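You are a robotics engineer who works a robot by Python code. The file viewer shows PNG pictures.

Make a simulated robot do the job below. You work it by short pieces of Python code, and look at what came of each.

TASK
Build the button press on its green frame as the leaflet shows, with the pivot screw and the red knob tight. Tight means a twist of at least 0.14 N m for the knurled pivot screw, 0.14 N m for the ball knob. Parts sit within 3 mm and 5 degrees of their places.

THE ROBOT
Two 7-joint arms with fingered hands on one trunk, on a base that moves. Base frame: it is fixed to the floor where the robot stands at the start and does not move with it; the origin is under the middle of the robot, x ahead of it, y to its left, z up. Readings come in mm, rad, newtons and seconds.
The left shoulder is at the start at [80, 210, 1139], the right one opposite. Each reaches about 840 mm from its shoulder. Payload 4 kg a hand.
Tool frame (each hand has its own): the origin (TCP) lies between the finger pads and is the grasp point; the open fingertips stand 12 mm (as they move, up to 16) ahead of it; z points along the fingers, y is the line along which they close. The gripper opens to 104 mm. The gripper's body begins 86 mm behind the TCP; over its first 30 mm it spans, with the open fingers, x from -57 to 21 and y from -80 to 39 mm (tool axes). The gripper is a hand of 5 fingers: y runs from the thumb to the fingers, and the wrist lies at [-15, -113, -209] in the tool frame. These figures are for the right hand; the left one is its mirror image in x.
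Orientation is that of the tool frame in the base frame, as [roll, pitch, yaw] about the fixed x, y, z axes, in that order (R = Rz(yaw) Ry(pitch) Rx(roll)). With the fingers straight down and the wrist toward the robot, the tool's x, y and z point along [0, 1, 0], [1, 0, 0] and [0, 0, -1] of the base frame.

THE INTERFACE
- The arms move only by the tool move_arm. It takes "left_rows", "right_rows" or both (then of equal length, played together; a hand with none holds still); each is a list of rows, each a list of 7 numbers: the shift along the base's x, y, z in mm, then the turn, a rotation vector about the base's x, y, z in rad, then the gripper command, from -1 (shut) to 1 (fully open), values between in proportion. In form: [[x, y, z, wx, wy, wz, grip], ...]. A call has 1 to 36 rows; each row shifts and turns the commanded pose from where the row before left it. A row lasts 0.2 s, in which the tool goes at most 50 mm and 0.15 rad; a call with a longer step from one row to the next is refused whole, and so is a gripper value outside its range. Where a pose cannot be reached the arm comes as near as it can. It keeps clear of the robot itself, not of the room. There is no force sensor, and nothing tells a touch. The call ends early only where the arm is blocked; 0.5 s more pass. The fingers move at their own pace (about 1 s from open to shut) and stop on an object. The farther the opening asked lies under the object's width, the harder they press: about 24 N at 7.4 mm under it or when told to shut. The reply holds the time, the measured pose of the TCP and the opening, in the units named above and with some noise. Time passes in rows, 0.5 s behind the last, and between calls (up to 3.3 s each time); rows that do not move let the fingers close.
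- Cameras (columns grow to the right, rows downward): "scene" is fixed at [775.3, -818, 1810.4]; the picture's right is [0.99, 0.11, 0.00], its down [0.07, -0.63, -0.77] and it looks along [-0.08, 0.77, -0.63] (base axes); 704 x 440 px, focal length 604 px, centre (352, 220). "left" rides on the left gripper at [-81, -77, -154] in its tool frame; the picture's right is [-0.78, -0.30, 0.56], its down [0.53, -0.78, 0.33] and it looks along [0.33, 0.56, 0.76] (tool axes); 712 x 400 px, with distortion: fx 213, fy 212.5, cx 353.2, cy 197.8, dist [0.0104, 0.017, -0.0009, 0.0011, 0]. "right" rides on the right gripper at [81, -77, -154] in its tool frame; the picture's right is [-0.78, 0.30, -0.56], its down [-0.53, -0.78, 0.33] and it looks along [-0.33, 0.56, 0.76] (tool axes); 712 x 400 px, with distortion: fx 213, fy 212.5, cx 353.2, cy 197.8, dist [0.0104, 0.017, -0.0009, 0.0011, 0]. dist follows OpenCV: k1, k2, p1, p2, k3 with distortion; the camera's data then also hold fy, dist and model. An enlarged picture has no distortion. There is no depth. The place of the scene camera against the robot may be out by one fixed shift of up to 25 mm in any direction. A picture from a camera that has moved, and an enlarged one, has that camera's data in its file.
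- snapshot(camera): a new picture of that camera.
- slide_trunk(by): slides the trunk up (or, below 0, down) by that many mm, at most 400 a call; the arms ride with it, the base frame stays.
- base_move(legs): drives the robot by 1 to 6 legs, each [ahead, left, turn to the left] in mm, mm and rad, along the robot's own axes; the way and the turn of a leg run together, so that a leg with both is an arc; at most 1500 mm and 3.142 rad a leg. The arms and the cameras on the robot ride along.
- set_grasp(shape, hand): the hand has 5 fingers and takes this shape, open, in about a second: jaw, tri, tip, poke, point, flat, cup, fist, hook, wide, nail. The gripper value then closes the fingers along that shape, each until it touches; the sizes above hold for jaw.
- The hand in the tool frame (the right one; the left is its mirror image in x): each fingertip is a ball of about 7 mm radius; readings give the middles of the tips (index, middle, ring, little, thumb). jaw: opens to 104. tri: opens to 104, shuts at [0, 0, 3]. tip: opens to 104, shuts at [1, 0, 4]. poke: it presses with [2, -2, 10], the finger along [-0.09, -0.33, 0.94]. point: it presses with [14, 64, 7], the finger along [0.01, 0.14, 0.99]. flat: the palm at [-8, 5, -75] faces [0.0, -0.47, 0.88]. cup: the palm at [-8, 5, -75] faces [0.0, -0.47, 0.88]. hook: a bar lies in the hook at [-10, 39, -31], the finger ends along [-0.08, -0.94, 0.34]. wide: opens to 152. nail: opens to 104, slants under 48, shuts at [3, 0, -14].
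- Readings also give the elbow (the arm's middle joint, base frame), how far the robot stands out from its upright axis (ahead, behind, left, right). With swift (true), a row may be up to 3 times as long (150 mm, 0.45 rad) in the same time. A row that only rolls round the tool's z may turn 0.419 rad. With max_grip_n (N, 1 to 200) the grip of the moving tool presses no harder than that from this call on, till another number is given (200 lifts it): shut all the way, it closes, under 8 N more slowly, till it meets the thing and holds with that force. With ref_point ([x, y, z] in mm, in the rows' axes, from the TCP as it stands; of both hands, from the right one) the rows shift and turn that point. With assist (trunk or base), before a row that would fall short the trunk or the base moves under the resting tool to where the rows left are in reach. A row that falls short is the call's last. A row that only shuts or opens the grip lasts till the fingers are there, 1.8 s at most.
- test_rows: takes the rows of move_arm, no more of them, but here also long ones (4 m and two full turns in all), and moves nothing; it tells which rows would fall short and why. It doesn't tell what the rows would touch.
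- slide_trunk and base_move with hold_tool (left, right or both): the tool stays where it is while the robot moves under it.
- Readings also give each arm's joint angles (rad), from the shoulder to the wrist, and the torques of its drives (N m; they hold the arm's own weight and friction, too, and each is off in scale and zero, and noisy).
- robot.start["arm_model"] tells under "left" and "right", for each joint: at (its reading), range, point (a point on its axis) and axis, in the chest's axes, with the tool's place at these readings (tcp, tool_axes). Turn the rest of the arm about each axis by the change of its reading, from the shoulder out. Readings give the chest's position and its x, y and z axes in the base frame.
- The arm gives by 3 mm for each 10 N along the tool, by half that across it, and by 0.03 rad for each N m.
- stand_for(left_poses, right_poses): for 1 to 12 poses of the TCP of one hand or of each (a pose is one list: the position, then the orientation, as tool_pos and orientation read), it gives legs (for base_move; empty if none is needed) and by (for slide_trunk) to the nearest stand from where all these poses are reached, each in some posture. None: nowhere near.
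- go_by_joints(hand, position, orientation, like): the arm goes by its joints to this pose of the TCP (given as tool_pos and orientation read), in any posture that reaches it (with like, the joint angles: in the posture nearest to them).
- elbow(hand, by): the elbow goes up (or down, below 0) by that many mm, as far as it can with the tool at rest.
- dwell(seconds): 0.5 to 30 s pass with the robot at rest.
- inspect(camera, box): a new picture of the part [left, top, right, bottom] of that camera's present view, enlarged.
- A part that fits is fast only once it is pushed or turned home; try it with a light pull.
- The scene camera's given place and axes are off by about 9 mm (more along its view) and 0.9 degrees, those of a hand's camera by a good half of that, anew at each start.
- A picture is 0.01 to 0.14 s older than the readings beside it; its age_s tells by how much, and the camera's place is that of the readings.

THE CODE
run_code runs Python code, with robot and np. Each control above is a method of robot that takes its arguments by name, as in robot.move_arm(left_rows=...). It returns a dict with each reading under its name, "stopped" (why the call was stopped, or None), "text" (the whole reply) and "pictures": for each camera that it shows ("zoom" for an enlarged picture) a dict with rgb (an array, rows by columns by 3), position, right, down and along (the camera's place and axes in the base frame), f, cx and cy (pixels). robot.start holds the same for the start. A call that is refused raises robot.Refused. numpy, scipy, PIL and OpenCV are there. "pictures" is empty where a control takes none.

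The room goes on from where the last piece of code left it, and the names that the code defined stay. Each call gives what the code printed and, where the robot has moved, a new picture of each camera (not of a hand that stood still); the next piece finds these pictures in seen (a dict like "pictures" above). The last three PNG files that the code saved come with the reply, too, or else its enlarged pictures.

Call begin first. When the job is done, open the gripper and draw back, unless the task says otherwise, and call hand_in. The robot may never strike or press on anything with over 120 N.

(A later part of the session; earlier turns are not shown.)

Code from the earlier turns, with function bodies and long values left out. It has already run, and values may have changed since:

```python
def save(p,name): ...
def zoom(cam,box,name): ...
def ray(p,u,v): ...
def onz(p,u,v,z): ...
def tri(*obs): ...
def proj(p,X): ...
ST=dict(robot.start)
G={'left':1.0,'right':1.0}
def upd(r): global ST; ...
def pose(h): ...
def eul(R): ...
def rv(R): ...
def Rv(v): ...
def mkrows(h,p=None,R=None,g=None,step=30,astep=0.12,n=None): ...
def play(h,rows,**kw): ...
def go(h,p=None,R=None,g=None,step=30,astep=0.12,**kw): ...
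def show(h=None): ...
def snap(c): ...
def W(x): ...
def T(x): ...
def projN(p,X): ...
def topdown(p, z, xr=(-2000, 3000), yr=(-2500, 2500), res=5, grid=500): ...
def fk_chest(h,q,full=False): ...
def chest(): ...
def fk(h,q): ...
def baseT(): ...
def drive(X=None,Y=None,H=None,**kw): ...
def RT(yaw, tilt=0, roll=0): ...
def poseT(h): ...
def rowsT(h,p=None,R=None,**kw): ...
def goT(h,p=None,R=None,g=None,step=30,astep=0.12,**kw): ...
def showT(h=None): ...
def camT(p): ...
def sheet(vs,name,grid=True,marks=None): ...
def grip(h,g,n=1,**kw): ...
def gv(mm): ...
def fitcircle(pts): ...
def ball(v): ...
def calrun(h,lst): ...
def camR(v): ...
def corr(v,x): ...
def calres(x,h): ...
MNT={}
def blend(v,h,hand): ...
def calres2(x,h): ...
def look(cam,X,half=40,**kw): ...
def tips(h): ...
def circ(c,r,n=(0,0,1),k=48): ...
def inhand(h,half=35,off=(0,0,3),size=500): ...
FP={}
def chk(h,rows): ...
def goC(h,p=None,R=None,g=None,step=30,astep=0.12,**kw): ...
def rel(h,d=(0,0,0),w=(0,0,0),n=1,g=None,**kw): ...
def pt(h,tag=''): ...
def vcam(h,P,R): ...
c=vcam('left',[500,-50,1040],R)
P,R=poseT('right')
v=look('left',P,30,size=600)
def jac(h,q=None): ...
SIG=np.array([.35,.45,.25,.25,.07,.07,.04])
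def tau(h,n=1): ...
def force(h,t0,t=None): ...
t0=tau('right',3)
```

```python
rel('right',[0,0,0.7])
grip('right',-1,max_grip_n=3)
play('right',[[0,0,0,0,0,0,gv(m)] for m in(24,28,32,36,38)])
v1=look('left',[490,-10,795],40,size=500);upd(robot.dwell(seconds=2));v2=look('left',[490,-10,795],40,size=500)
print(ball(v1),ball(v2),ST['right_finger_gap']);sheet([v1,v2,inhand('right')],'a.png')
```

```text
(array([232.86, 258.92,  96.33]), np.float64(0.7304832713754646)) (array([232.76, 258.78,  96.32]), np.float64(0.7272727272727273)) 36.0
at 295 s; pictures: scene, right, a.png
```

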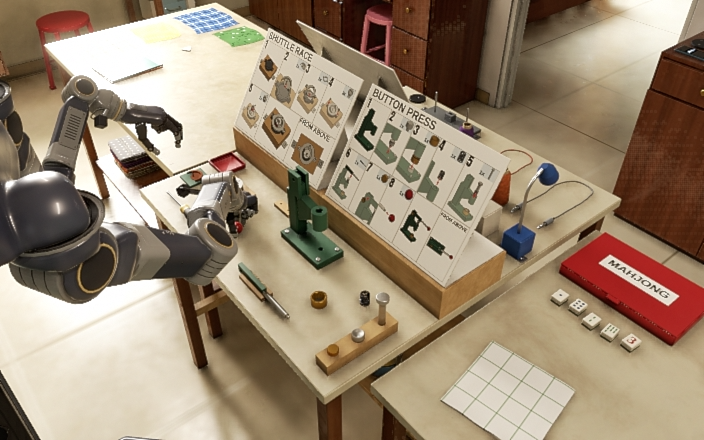

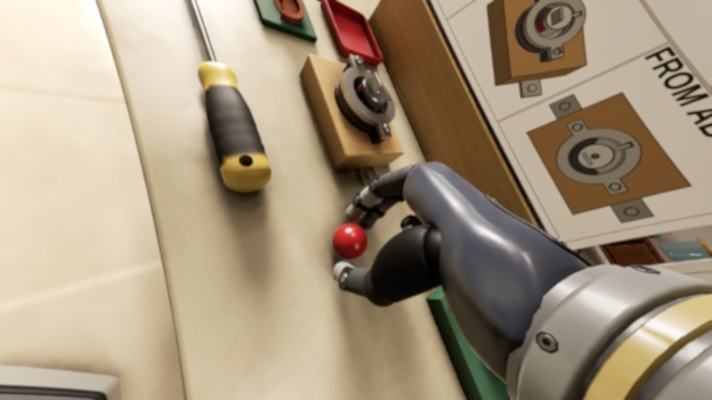

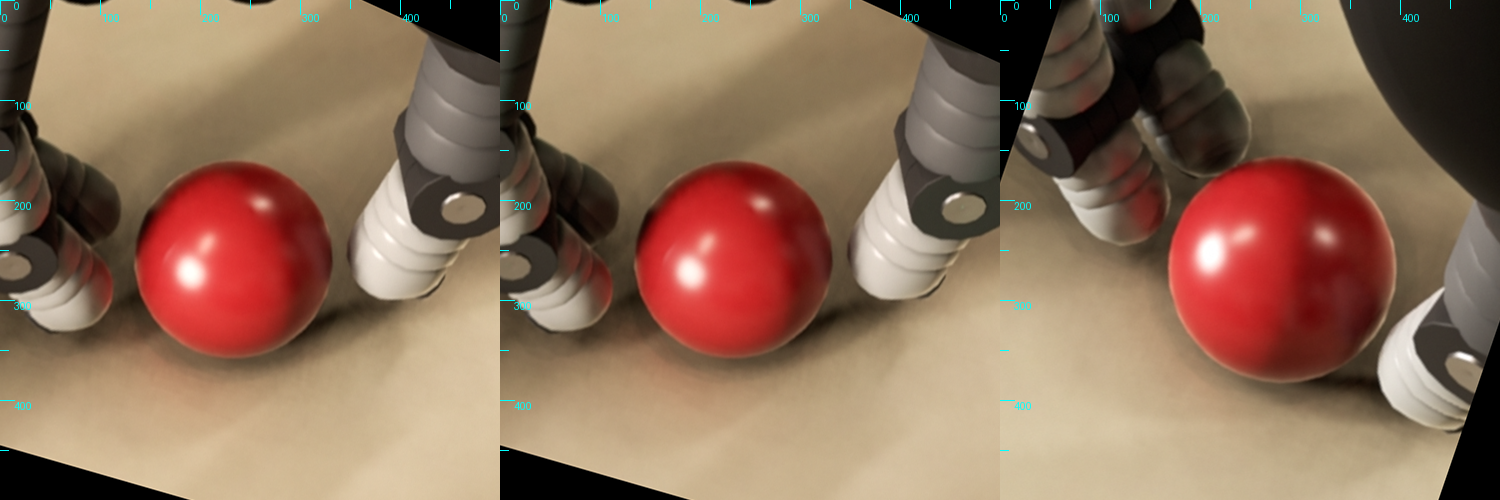

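```python
grip('right',gv(56));rel('right',[0,0,30],n=4);rel('right',[-20,-20,110],n=4)
goC('right',[450,-400,990],RT(20,0))
upd(robot.set_grasp(shape='tip',hand='right'));G['right']=1
def RS(yaw,th):
    return Rv([0,0,np.radians(yaw)])@Rv([0,-np.radians(90-th),0])@RT(-90,0)
print(RS(0,50))
goC('right',[490,-510,930],RS(80,50),g=gv(48))
goC('left',[470,-200,960],RT(-40,15));showT()
```

```text
[[ 0.77  0.    0.64]
 [ 0.   -1.    0.  ]
 [ 0.64  0.   -0.77]]
left T [ 471.07 -201.95  959.8 ] x [0.65 0.76 0.  ] y [ 0.74 -0.63  0.25] z [ 0.19 -0.16 -0.97] gap 39.7 
  q [0.304, 0.353, -0.6, 1.799, 0.489, -1.22, -0.298] elb [120.92  14.28 972.5 ] tau [0.69, 7.19, 0.4, 6.59, 0.24, 1.18, 0.0]
right T [ 490.94 -511.59  930.  ] x [0.13 0.75 0.64] y [ 0.98 -0.17 -0.  ] z [ 0.11  0.63 -0.76] gap 47.3 
  q [1.134, 0.456, -0.803, 1.531, 1.005, -1.211, 0.093] elb [  79.13 -558.69  983.1 ] tau [-0.21, 8.72, 1.97, 5.92, 0.79, 0.8, 0.04]
baseT [ -38.61 -234.19   -0.02] chest z 1258.9 t 308.7
at 309 s; pictures: scene, right, left
```

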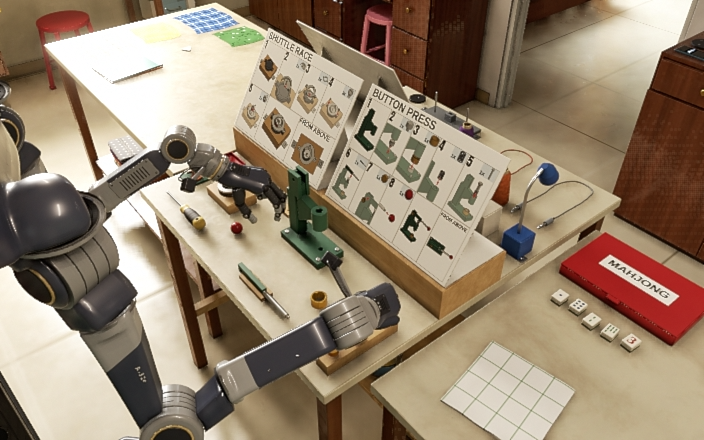

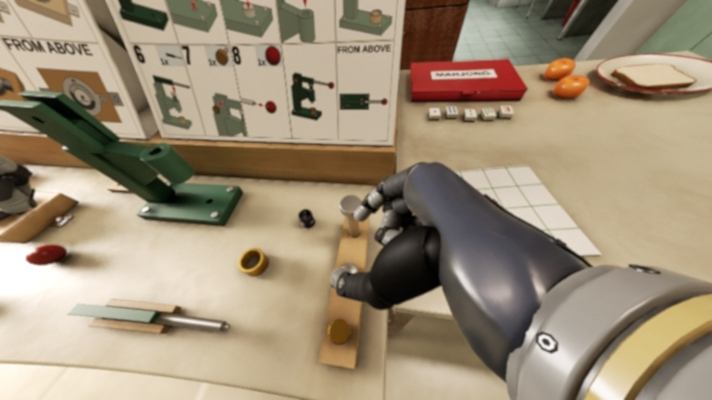

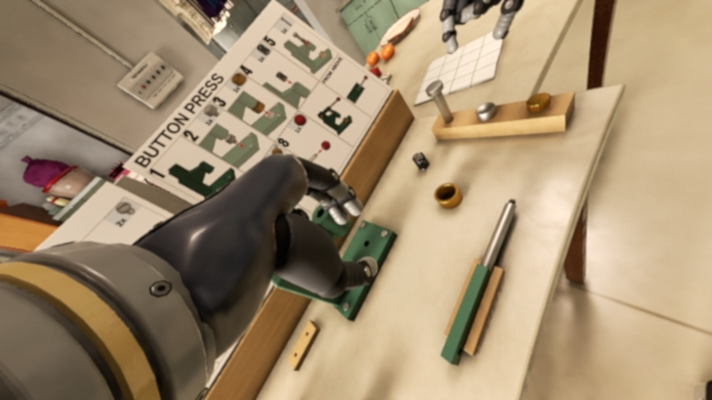

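```python
goC('right',[500,-570,880],RS(80,50))
RK=np.array([520,-490,830.])
vl=look('left',RK,120,size=900);vr=look('right',RK,120,size=900)
sheet([vl,vr],'a.png')
P,R=poseT('right');vh=look('left',P+R@[-10,0,-40],80,size=700);sheet([vh],'b.png',marks=tips('right'))
```

```text
at 310 s; pictures: scene, right, a.png, b.png
```

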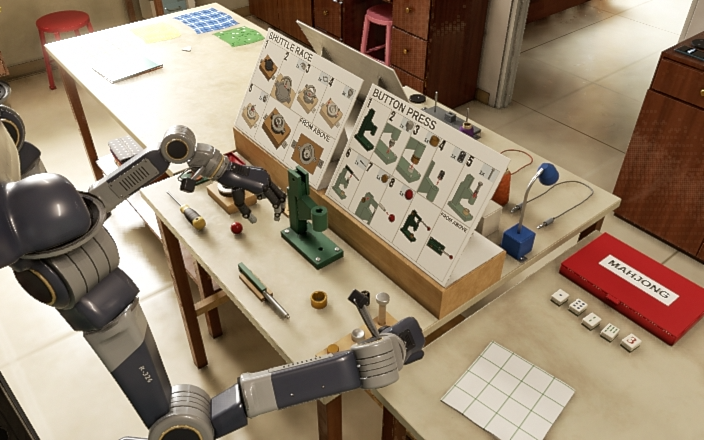

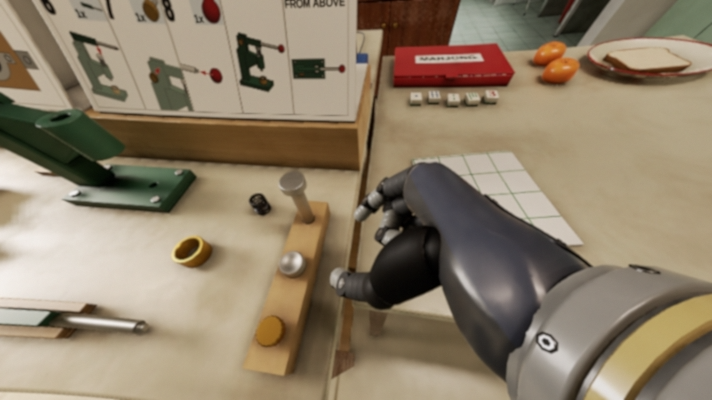

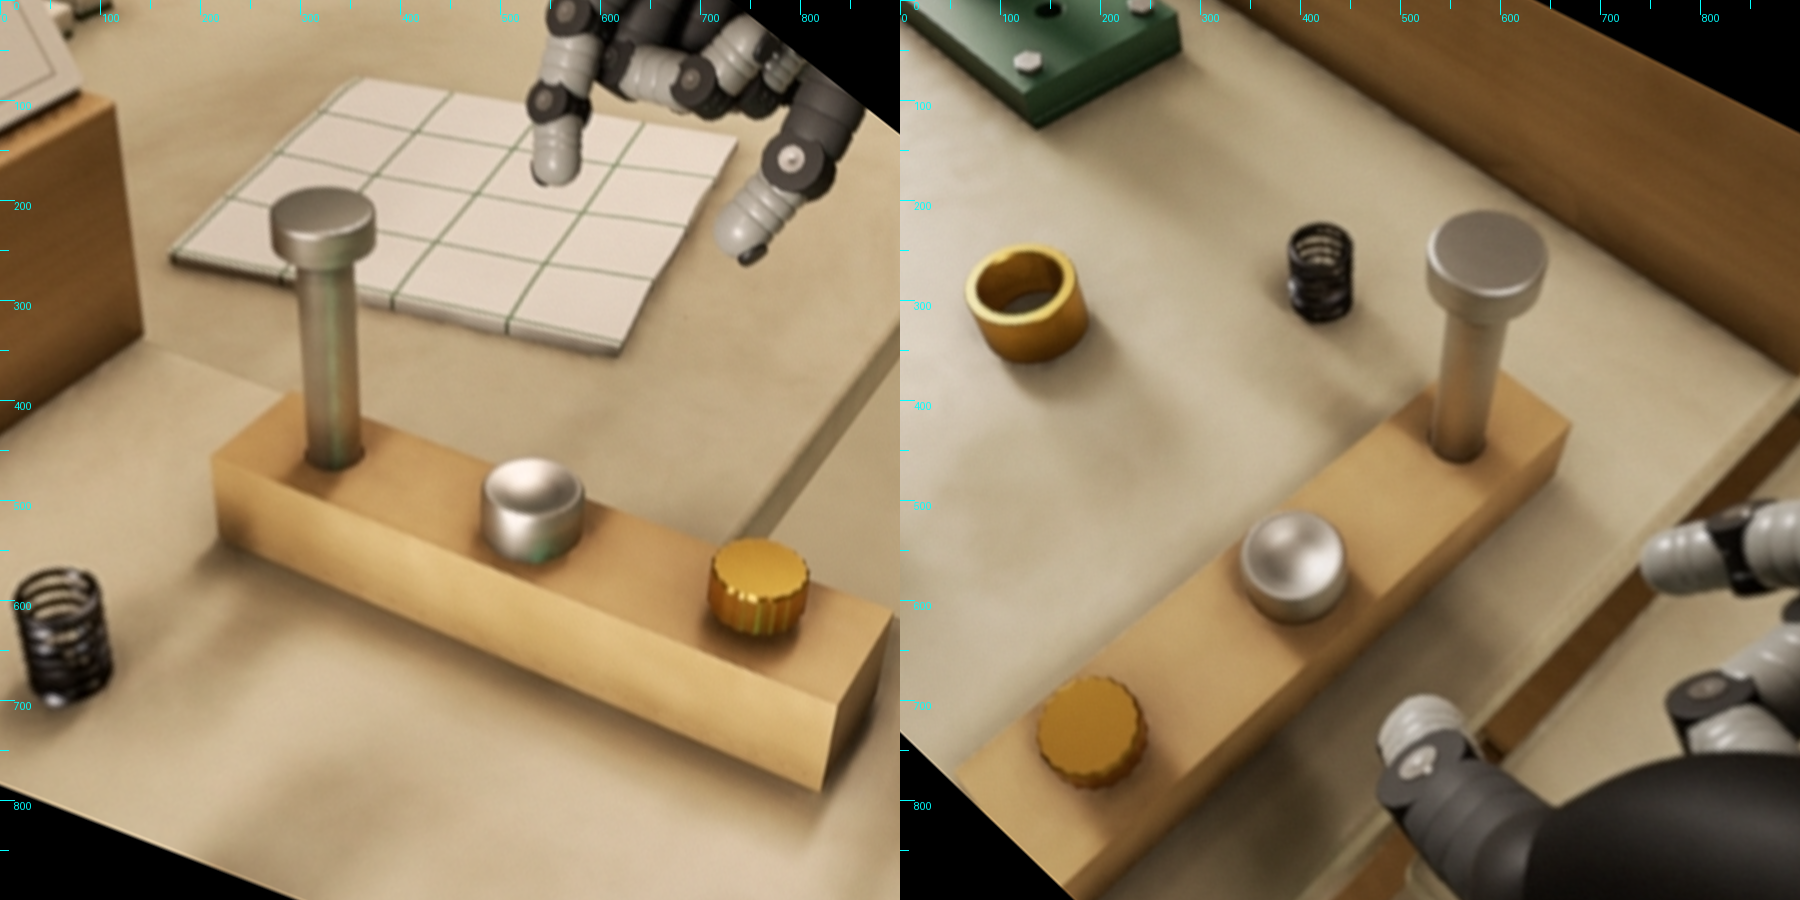

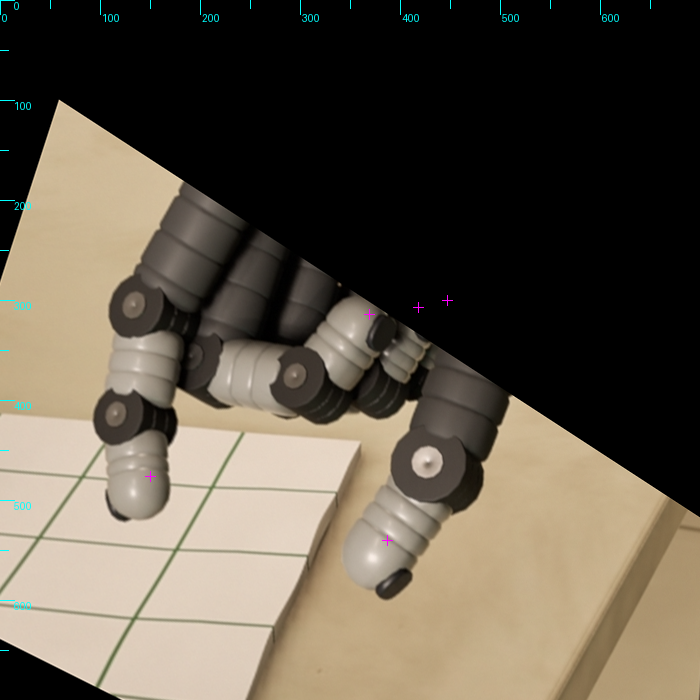

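```python
f2=dict(ram=((323,210),(587,251)),die=((533,486),(394,555)),screw=((760,567),(190,729)),spring=((58,594),(421,244)),rackBR=((293,391),(672,425)),rackFL=((838,703),(55,776)),ramfoot=((335,453),(558,441)))
for k,(a,b) in f2.items():
    X,e=tri((vl,*a),(vr,*b));FP['r_'+k]=X;print(k,X,e)
OBS=[(vl,{k:a for k,(a,b) in f2.items()}),(vr,{k:b for k,(a,b) in f2.items()})]
goC('right',[470,-470,900],RS(100,25))
vr2=look('right',RK,120,size=900)
goC('right',[470,-560,900],RT(0,10))
vr3=look('right',RK,120,size=900)
sheet([vr2,vr3],'a.png',marks=[FP['r_'+k] for k in f2])
```

```text
ram [ 561.95 -494.49  886.21] [0.54 0.54]
die [ 495.92 -494.52  821.16] [0.82 0.82]
screw [ 429.78 -494.62  822.4 ] [1.77 1.77]
spring [ 588.45 -406.58  806.96] [0.48 0.48]
rackBR [ 592.69 -515.65  804.76] [0.25 0.25]
rackFL [ 399.34 -474.83  808.12] [1.88 1.88]
ramfoot [ 562.39 -495.17  805.93] [0.29 0.29]
at 314 s; pictures: scene, right, a.png
```

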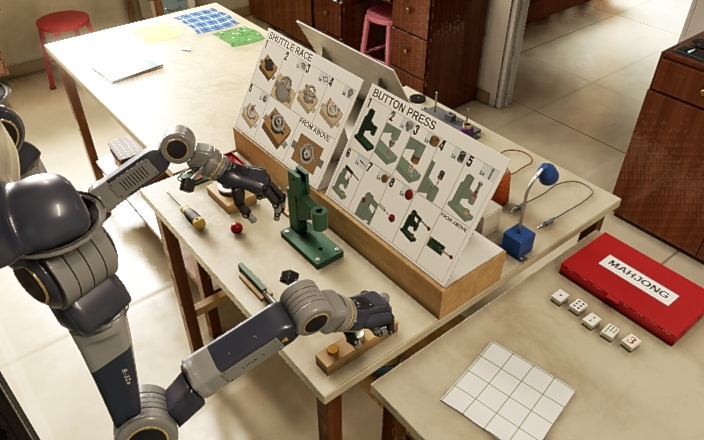

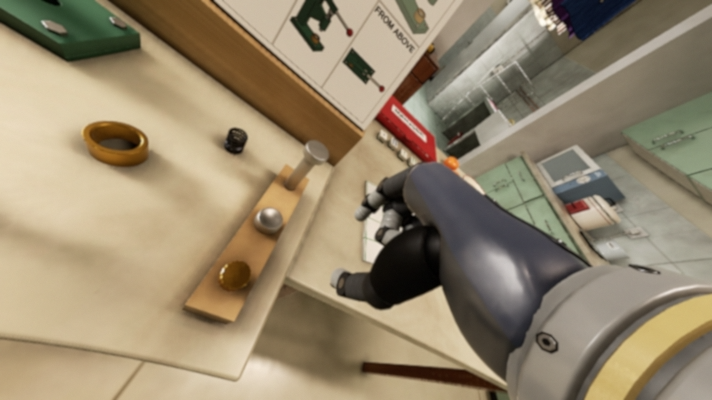

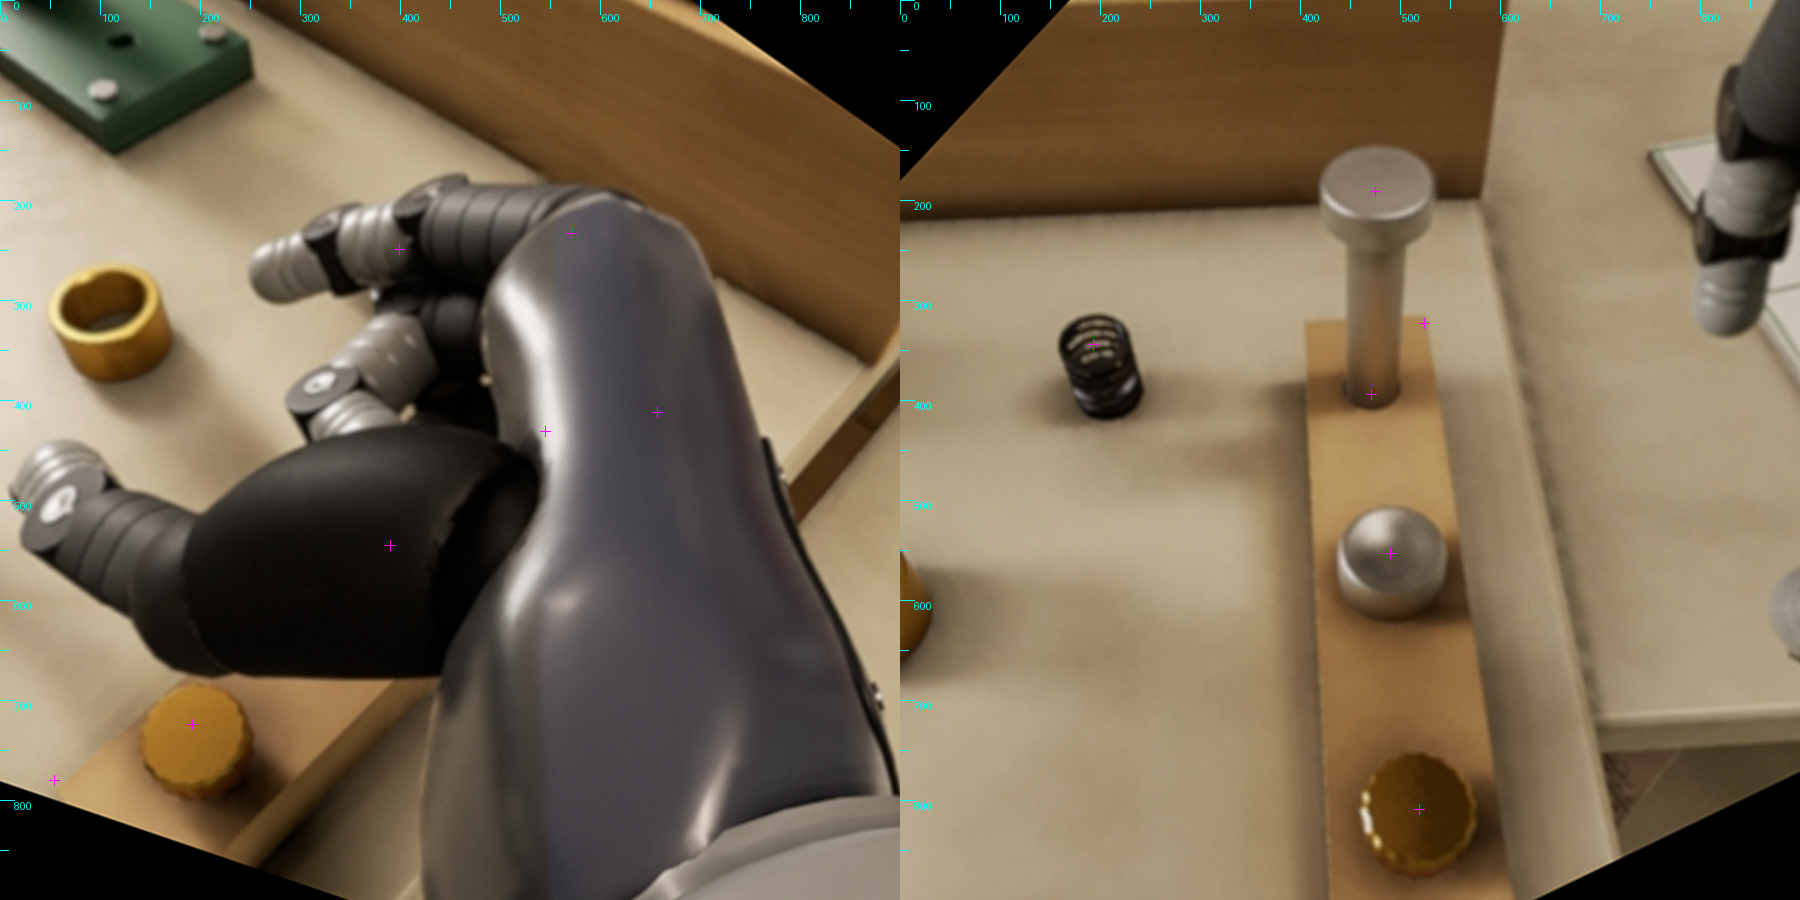

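```python
D=np.array([495.8,-494.8,815.8]);R=RS(80,50)
goC('right',D-R[:,2]*70+[0,0,20],R,g=gv(44))
goC('right',D-R[:,2]*(3.2+25),R,step=20)
vl=look('left',D,50);vr=look('right',D,50);showT('right')
sheet([vl,vr],'a.png',marks=tips('right')+[circ([495.8,-494.8,821.2],13.75),circ([495.8,-494.8,806],13.75)])
```

```text
right T [ 491.72 -512.37  836.9 ] x [0.14 0.75 0.64] y [ 0.98 -0.18 -0.  ] z [ 0.11  0.63 -0.77] gap 43.9 
  q [1.114, 0.367, -0.799, 1.299, 1.047, -1.033, -0.166] elb [  69.44 -538.25  971.9 ] tau [0.12, 7.64, 1.57, 6.68, 0.81, 0.52, 0.09]
baseT [ -38.61 -234.19   -0.02] chest z 1258.1 t 317.1
at 317 s; pictures: scene, right, a.png
```

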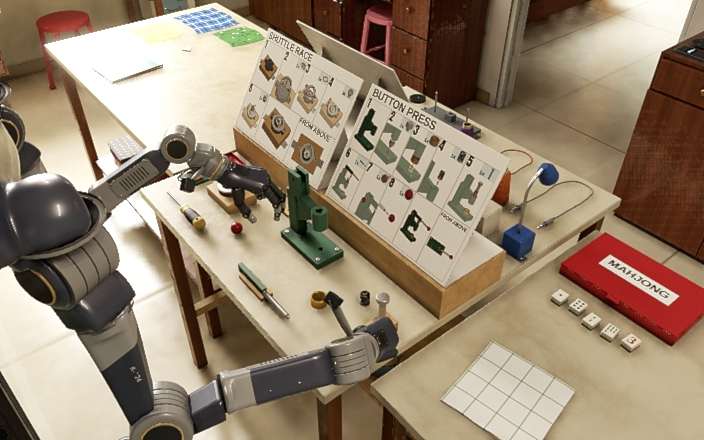

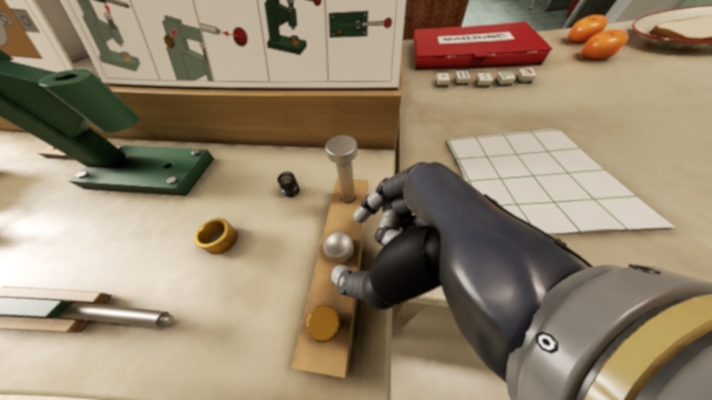

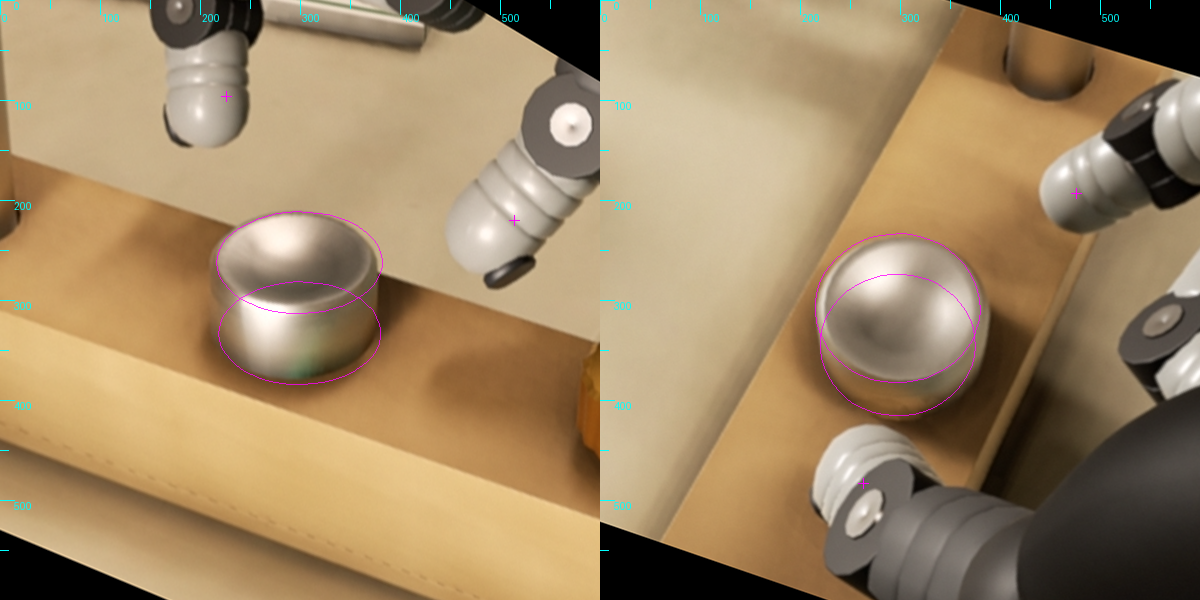

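```python
a=tri((vl,206,106),(vr,477,197));b=tri((vl,489,232),(vr,259,470));c=tri((vl,294,258),(vr,303,312))
print(a,b,c);t=tips('right');print(t[0],t[4]);print(vr['position'],vl['position'])
```

```text
(array([ 523.87, -514.87,  830.42]), array([1.11, 1.11])) (array([ 464.92, -503.24,  832.29]), array([0.63, 0.63])) (array([ 496.49, -495.74,  820.45]), array([0.88, 0.88]))
[ 520.98 -515.17  834.03] [ 462.11 -505.22  834.57]
[ 412.56 -534.55 1014.15] [ 330.33 -188.58 1091.84]
at 317 s; pictures: none, as the robot has not moved
```

```python
rel('right',[2.1,13.4,-16.2],n=3);pt('right')
vl=look('left',D,50);vr=look('right',D,50)
sheet([vl,vr],'a.png')
```

```text
[ 494.48 -500.7   820.8 ] gap 44.0 tau [-0.4, 6.68, 0.92, 5.58, 0.49, 0.31, 0.0]
at 318 s; pictures: scene, right, a.png
```

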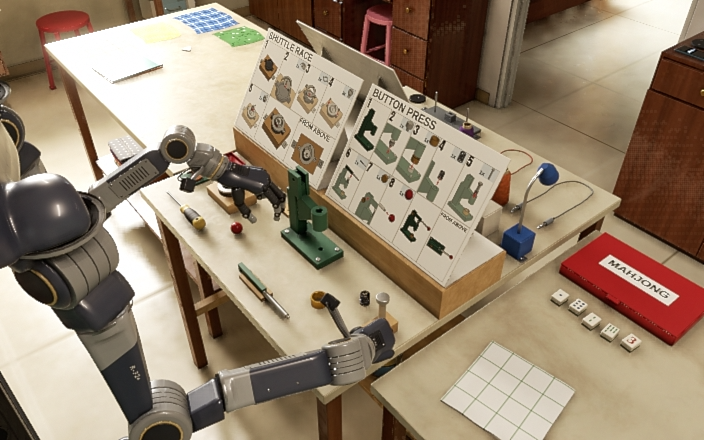

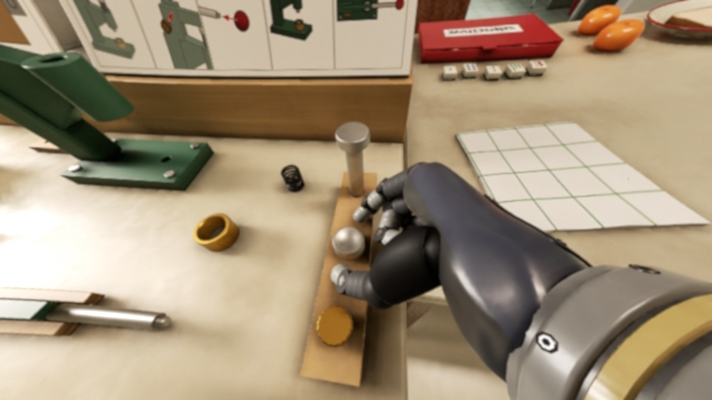

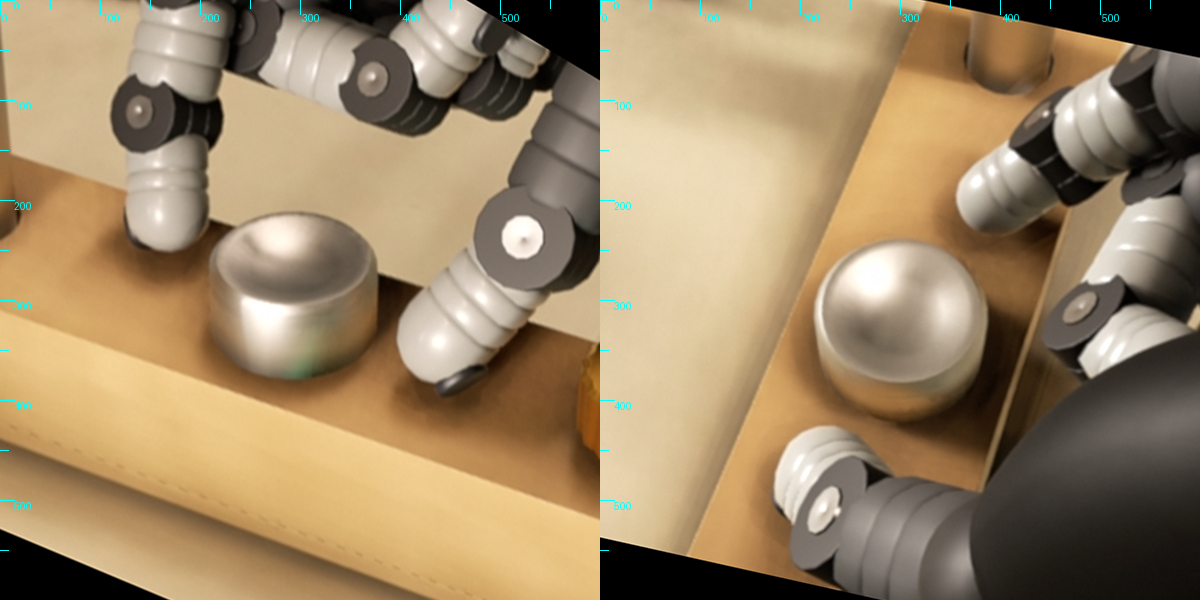

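```python
a=tri((vl,167,210),(vr,395,196));b=tri((vl,441,338),(vr,222,474));c=tri((vl,294,258),(vr,301,313))
print(a,b,c);d=c[0]-[0,0,5.5]-(a[0]+b[0])/2;print(d)
if np.linalg.norm(d)<4:
    rel('right',d)
    grip('right',-1,max_grip_n=8);print(ST['right_finger_gap'],ST['right_fingertips'])
    v1=look('left',D,50)
    rel('right',[0,0,6],n=2);t0=tau('right');rel('right',[0,0,16],n=4);pt('right');print(force('right',t0))
    sheet([v1,look('left',D+[0,0,15],50),look('right',D+[0,0,22],50)],'a.png')
```

```text
(array([ 526.56, -503.64,  814.98]), array([0.28, 0.28])) (array([ 467.57, -492.3 ,  816.9 ]), array([0.82, 0.82])) (array([ 496.79, -495.75,  820.4 ]), array([0.62, 0.62]))
[-0.27  2.22 -1.04]
33.7 [[-0.5, 23.5, 3.8], [-9.5, -3.8, -47.0], [-24.3, -7.1, -56.7], [-35.0, -8.5, -60.9], [1.7, -24.9, 2.6]]
 [ 495.05 -497.31  841.3 ] gap 20.5 tau [-0.17, 7.95, 1.78, 6.71, 0.97, 0.61, 0.05]
[-0.87 -0.02  0.38]
at 322 s; pictures: scene, right, a.png
```

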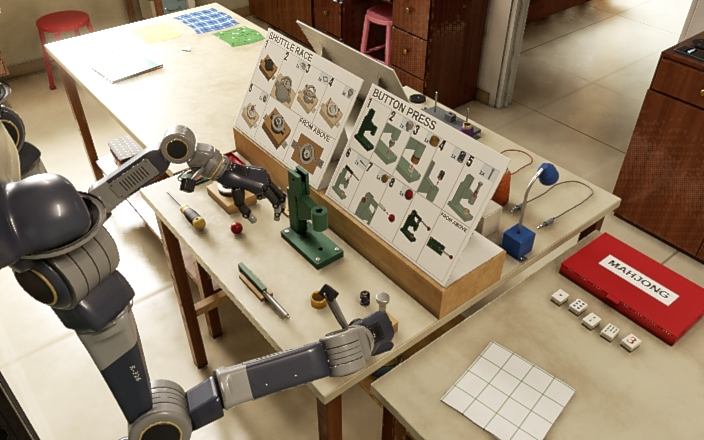

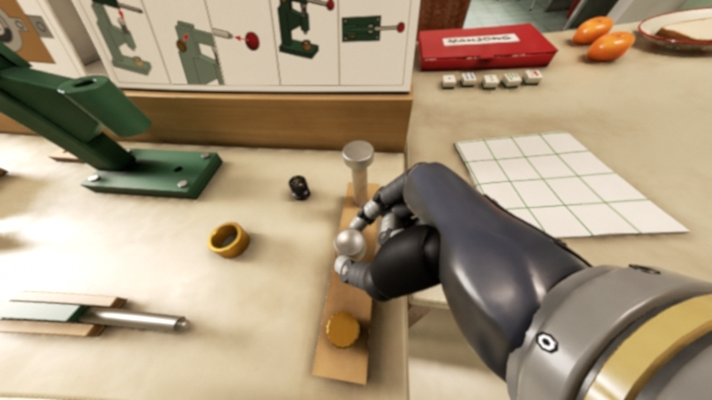

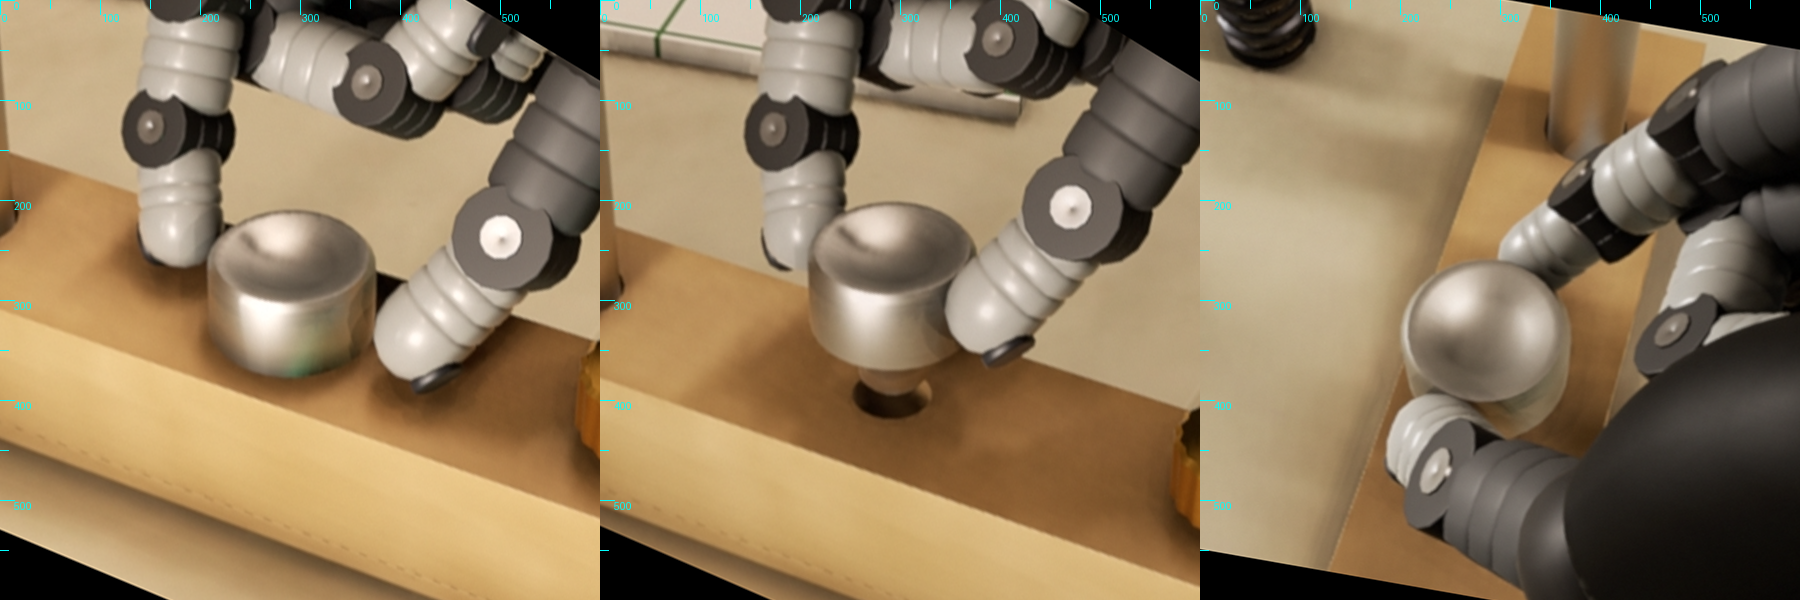

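```python
upd(robot.dwell(seconds=1));print(ST['right_fingertips'],ST['right_finger_gap']);pt('right')
vl=look('left',D+[0,0,15],35);vr=look('right',D+[0,0,22],35)
sheet([vl,vr],'a.png',marks=tips('right'))
```

```text
[[0.3, 17.2, 4.5], [-9.0, -3.8, -57.2], [-25.4, -4.3, -65.4], [-37.1, -5.1, -70.4], [0.5, -20.9, 2.3]] 22.5
 [ 494.9  -497.17  841.2 ] gap 22.5 tau [-0.24, 7.83, 1.49, 6.71, 0.99, 0.63, 0.07]
at 323 s; pictures: scene, a.png
```

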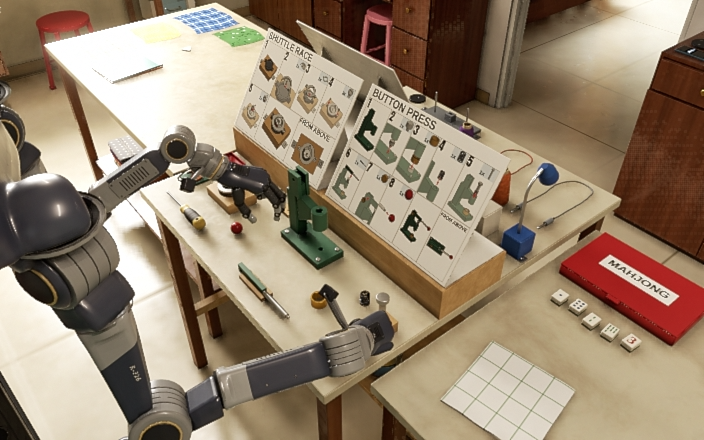

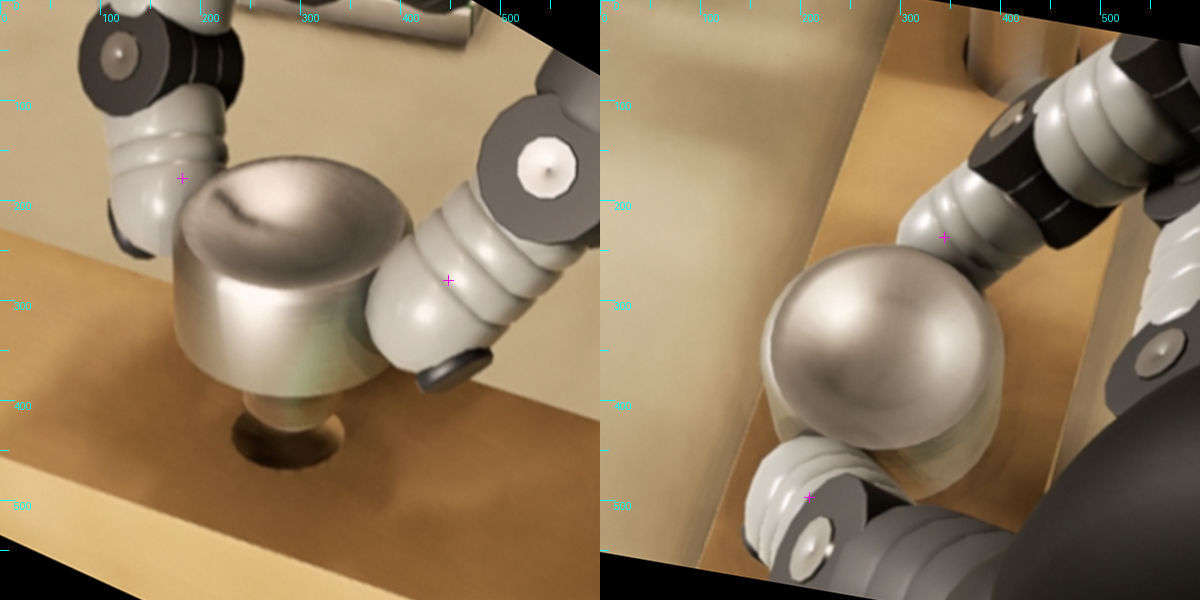

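```python
a=tri((vl,166,203),(vr,350,250));b=tri((vl,426,312),(vr,212,500));c=tri((vl,295,222),(vr,280,347));print(a,b,c)
dt=c[0]
sheet([vl,vr],'a.png',marks=[circ(dt,13),circ(dt-[0,0,1],14),circ(dt-[0,0,16],14),circ(dt-[0,0,28],5.5)])
rel('right',[0,0,12],n=2);rel('right',[-25,0,10],n=2);rel('right',[0,0,40],n=3);pt('right')
```

```text
(array([ 514.31, -497.64,  832.93]), array([0.74, 0.74])) (array([ 476.66, -491.15,  834.71]), array([0.45, 0.45])) (array([ 495.34, -493.93,  839.37]), array([0.18, 0.18]))
 [ 468.32 -497.59  904.4 ] gap 22.5 tau [-0.29, 7.1, 1.65, 5.96, 1.06, 0.8, 0.02]
at 325 s; pictures: scene, right, a.png
```

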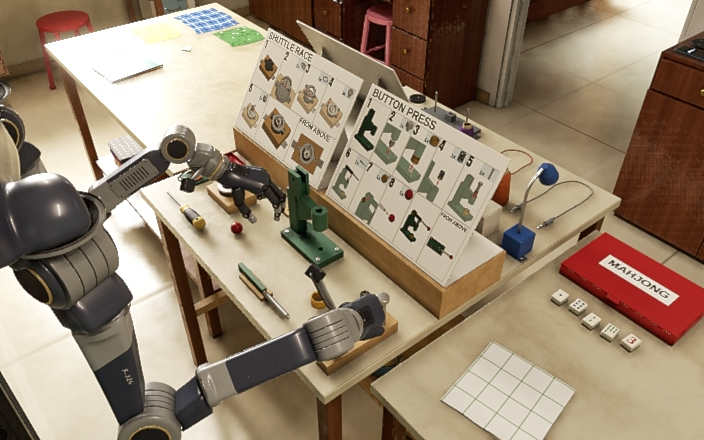

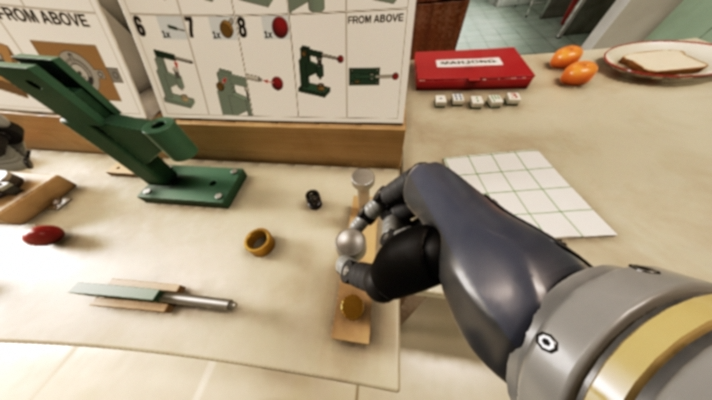

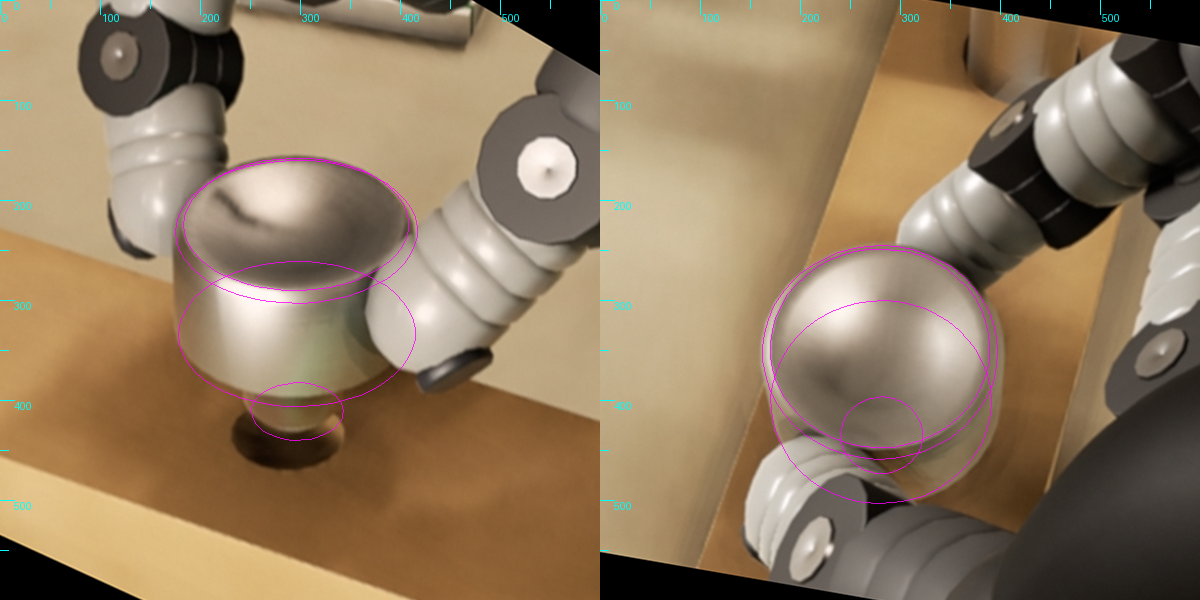

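```python
def campose(h,C,R): return np.array(C,float)-R@MNT[h][0]
R=RT(-8,55);P=campose('left',[375,-90,905],R);print(P,proj(vcam('left',P,R),[611,-214,810]))
goC('left',[470,-40,980],RT(-15,35))
goC('left',P,R,g=gv(10),step=20)
H=np.array([611,-214,795.])
goC('right',[520,-330,890],RS(55,50));showT()
vl0=look('left',H+[0,0,10],45);vs0=look('scene',H+[0,0,10],45);vr0=look('right',H+[0,0,10],45)
sheet([vl0,vr0,vs0],'a.png')
```

```text
[554.75 -32.44 879.37] [556.33 184.16]
left T [555.43 -32.6  876.6 ] x [ 0.14  0.99 -0.  ] y [ 0.57 -0.08  0.82] z [ 0.81 -0.11 -0.58] gap 11.9 
  q [0.518, 0.028, -0.391, 1.309, 2.346, -0.377, -2.361] elb [ 29.63 -27.37 959.7 ] tau [0.22, 4.63, -0.86, 7.85, 0.28, -1.2, 0.08]
right T [ 520.93 -328.73  889.1 ] x [0.44 0.63 0.64] y [ 0.82 -0.58 -0.  ] z [ 0.37  0.53 -0.77] gap 22.4 
  q [0.644, 0.218, -0.988, 1.651, -0.094, -0.895, 1.299] elb [  73.33 -491.37  963.2 ] tau [-0.11, 5.6, 0.94, 7.08, -0.25, 1.09, 0.0]
baseT [ -38.61 -234.19   -0.02] chest z 1257.4 t 330.9
at 331 s; pictures: scene, right, left, a.png
```

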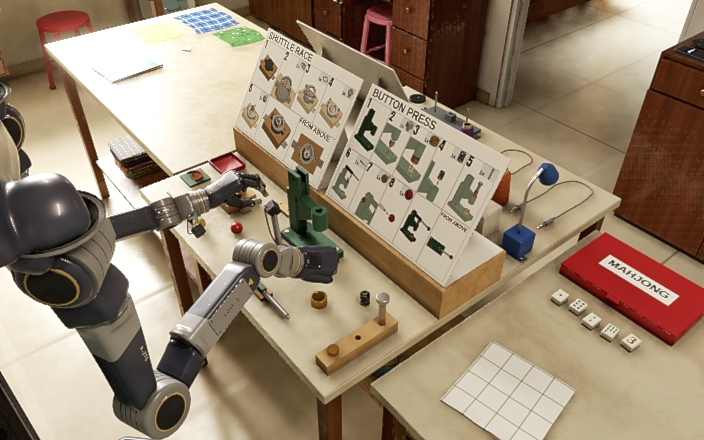

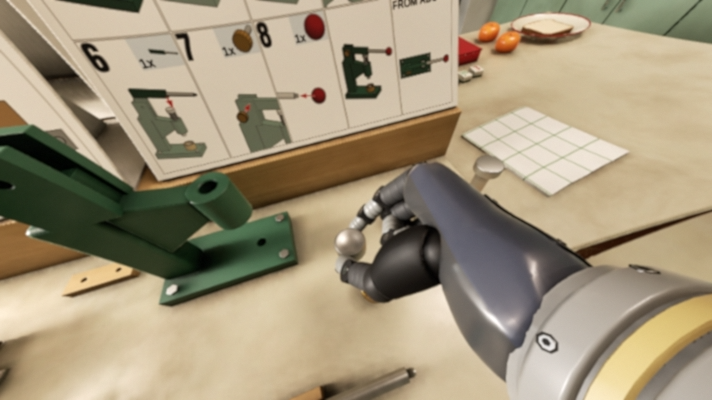

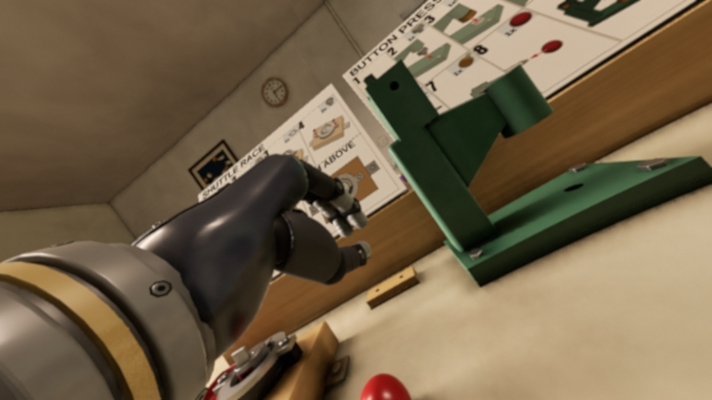

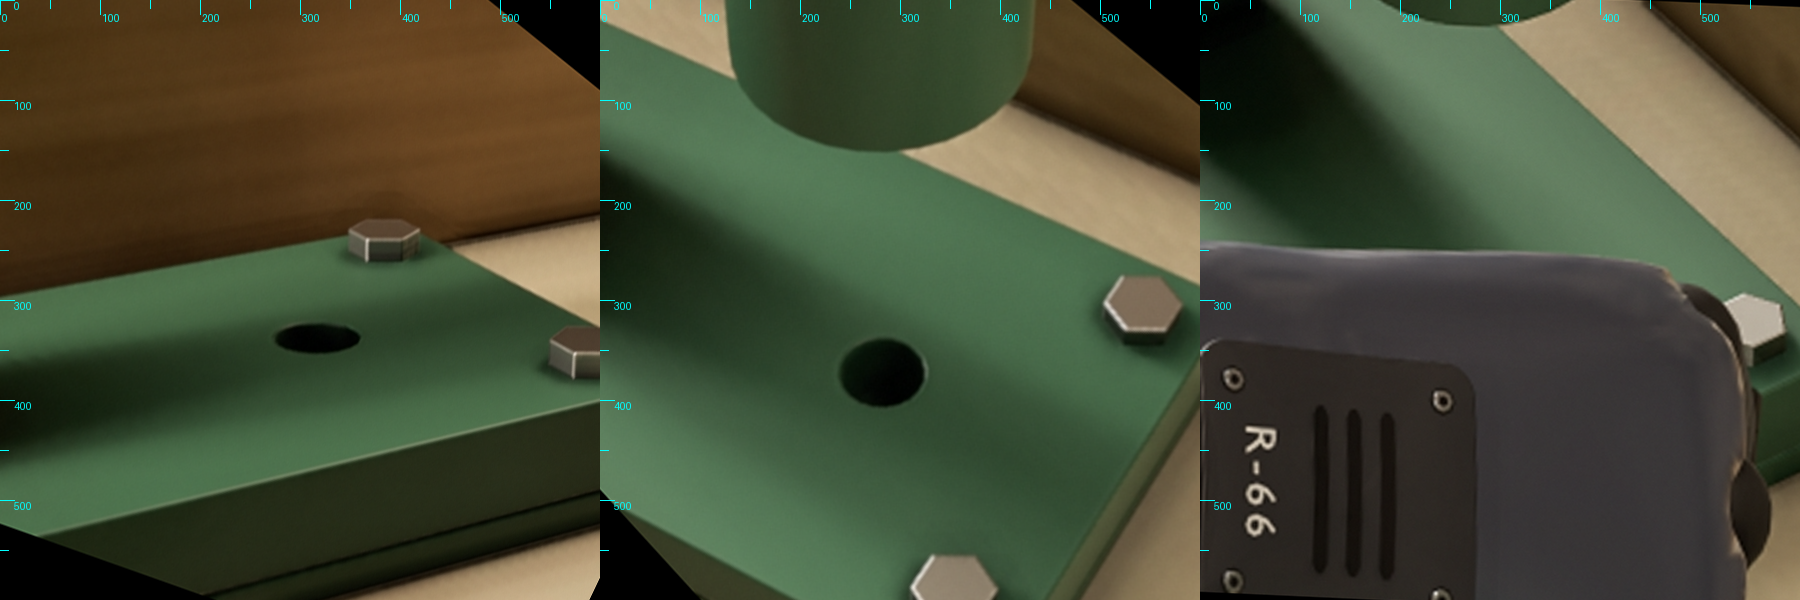

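```python
print(tri((vl0,317.5,338),(vr0,283,372)),tri((vl0,384,229),(vr0,543,303)))
u55=np.array([np.cos(np.radians(55)),np.sin(np.radians(55)),0])
goC('right',H-u55*70+[0,0,50],RS(55,50),step=20)
goC('right',H-u55*33+[0,0,46],RS(55,50),step=12);pt('right')
c=H-u55*15+[0,0,22]
vl=look('left',c,45);vr=look('right',c,45)
sheet([vl,vr],'a.png')
```

```text
(array([ 605.86, -215.11,  798.78]), array([0.19, 0.19])) (array([ 635.55, -244.28,  802.47]), array([0.14, 0.14]))
 [ 591.78 -240.2   841.4 ] gap 22.4 tau [0.01, 10.58, 2.11, 6.61, -0.51, 0.74, 0.01]
at 334 s; pictures: scene, right, a.png
```

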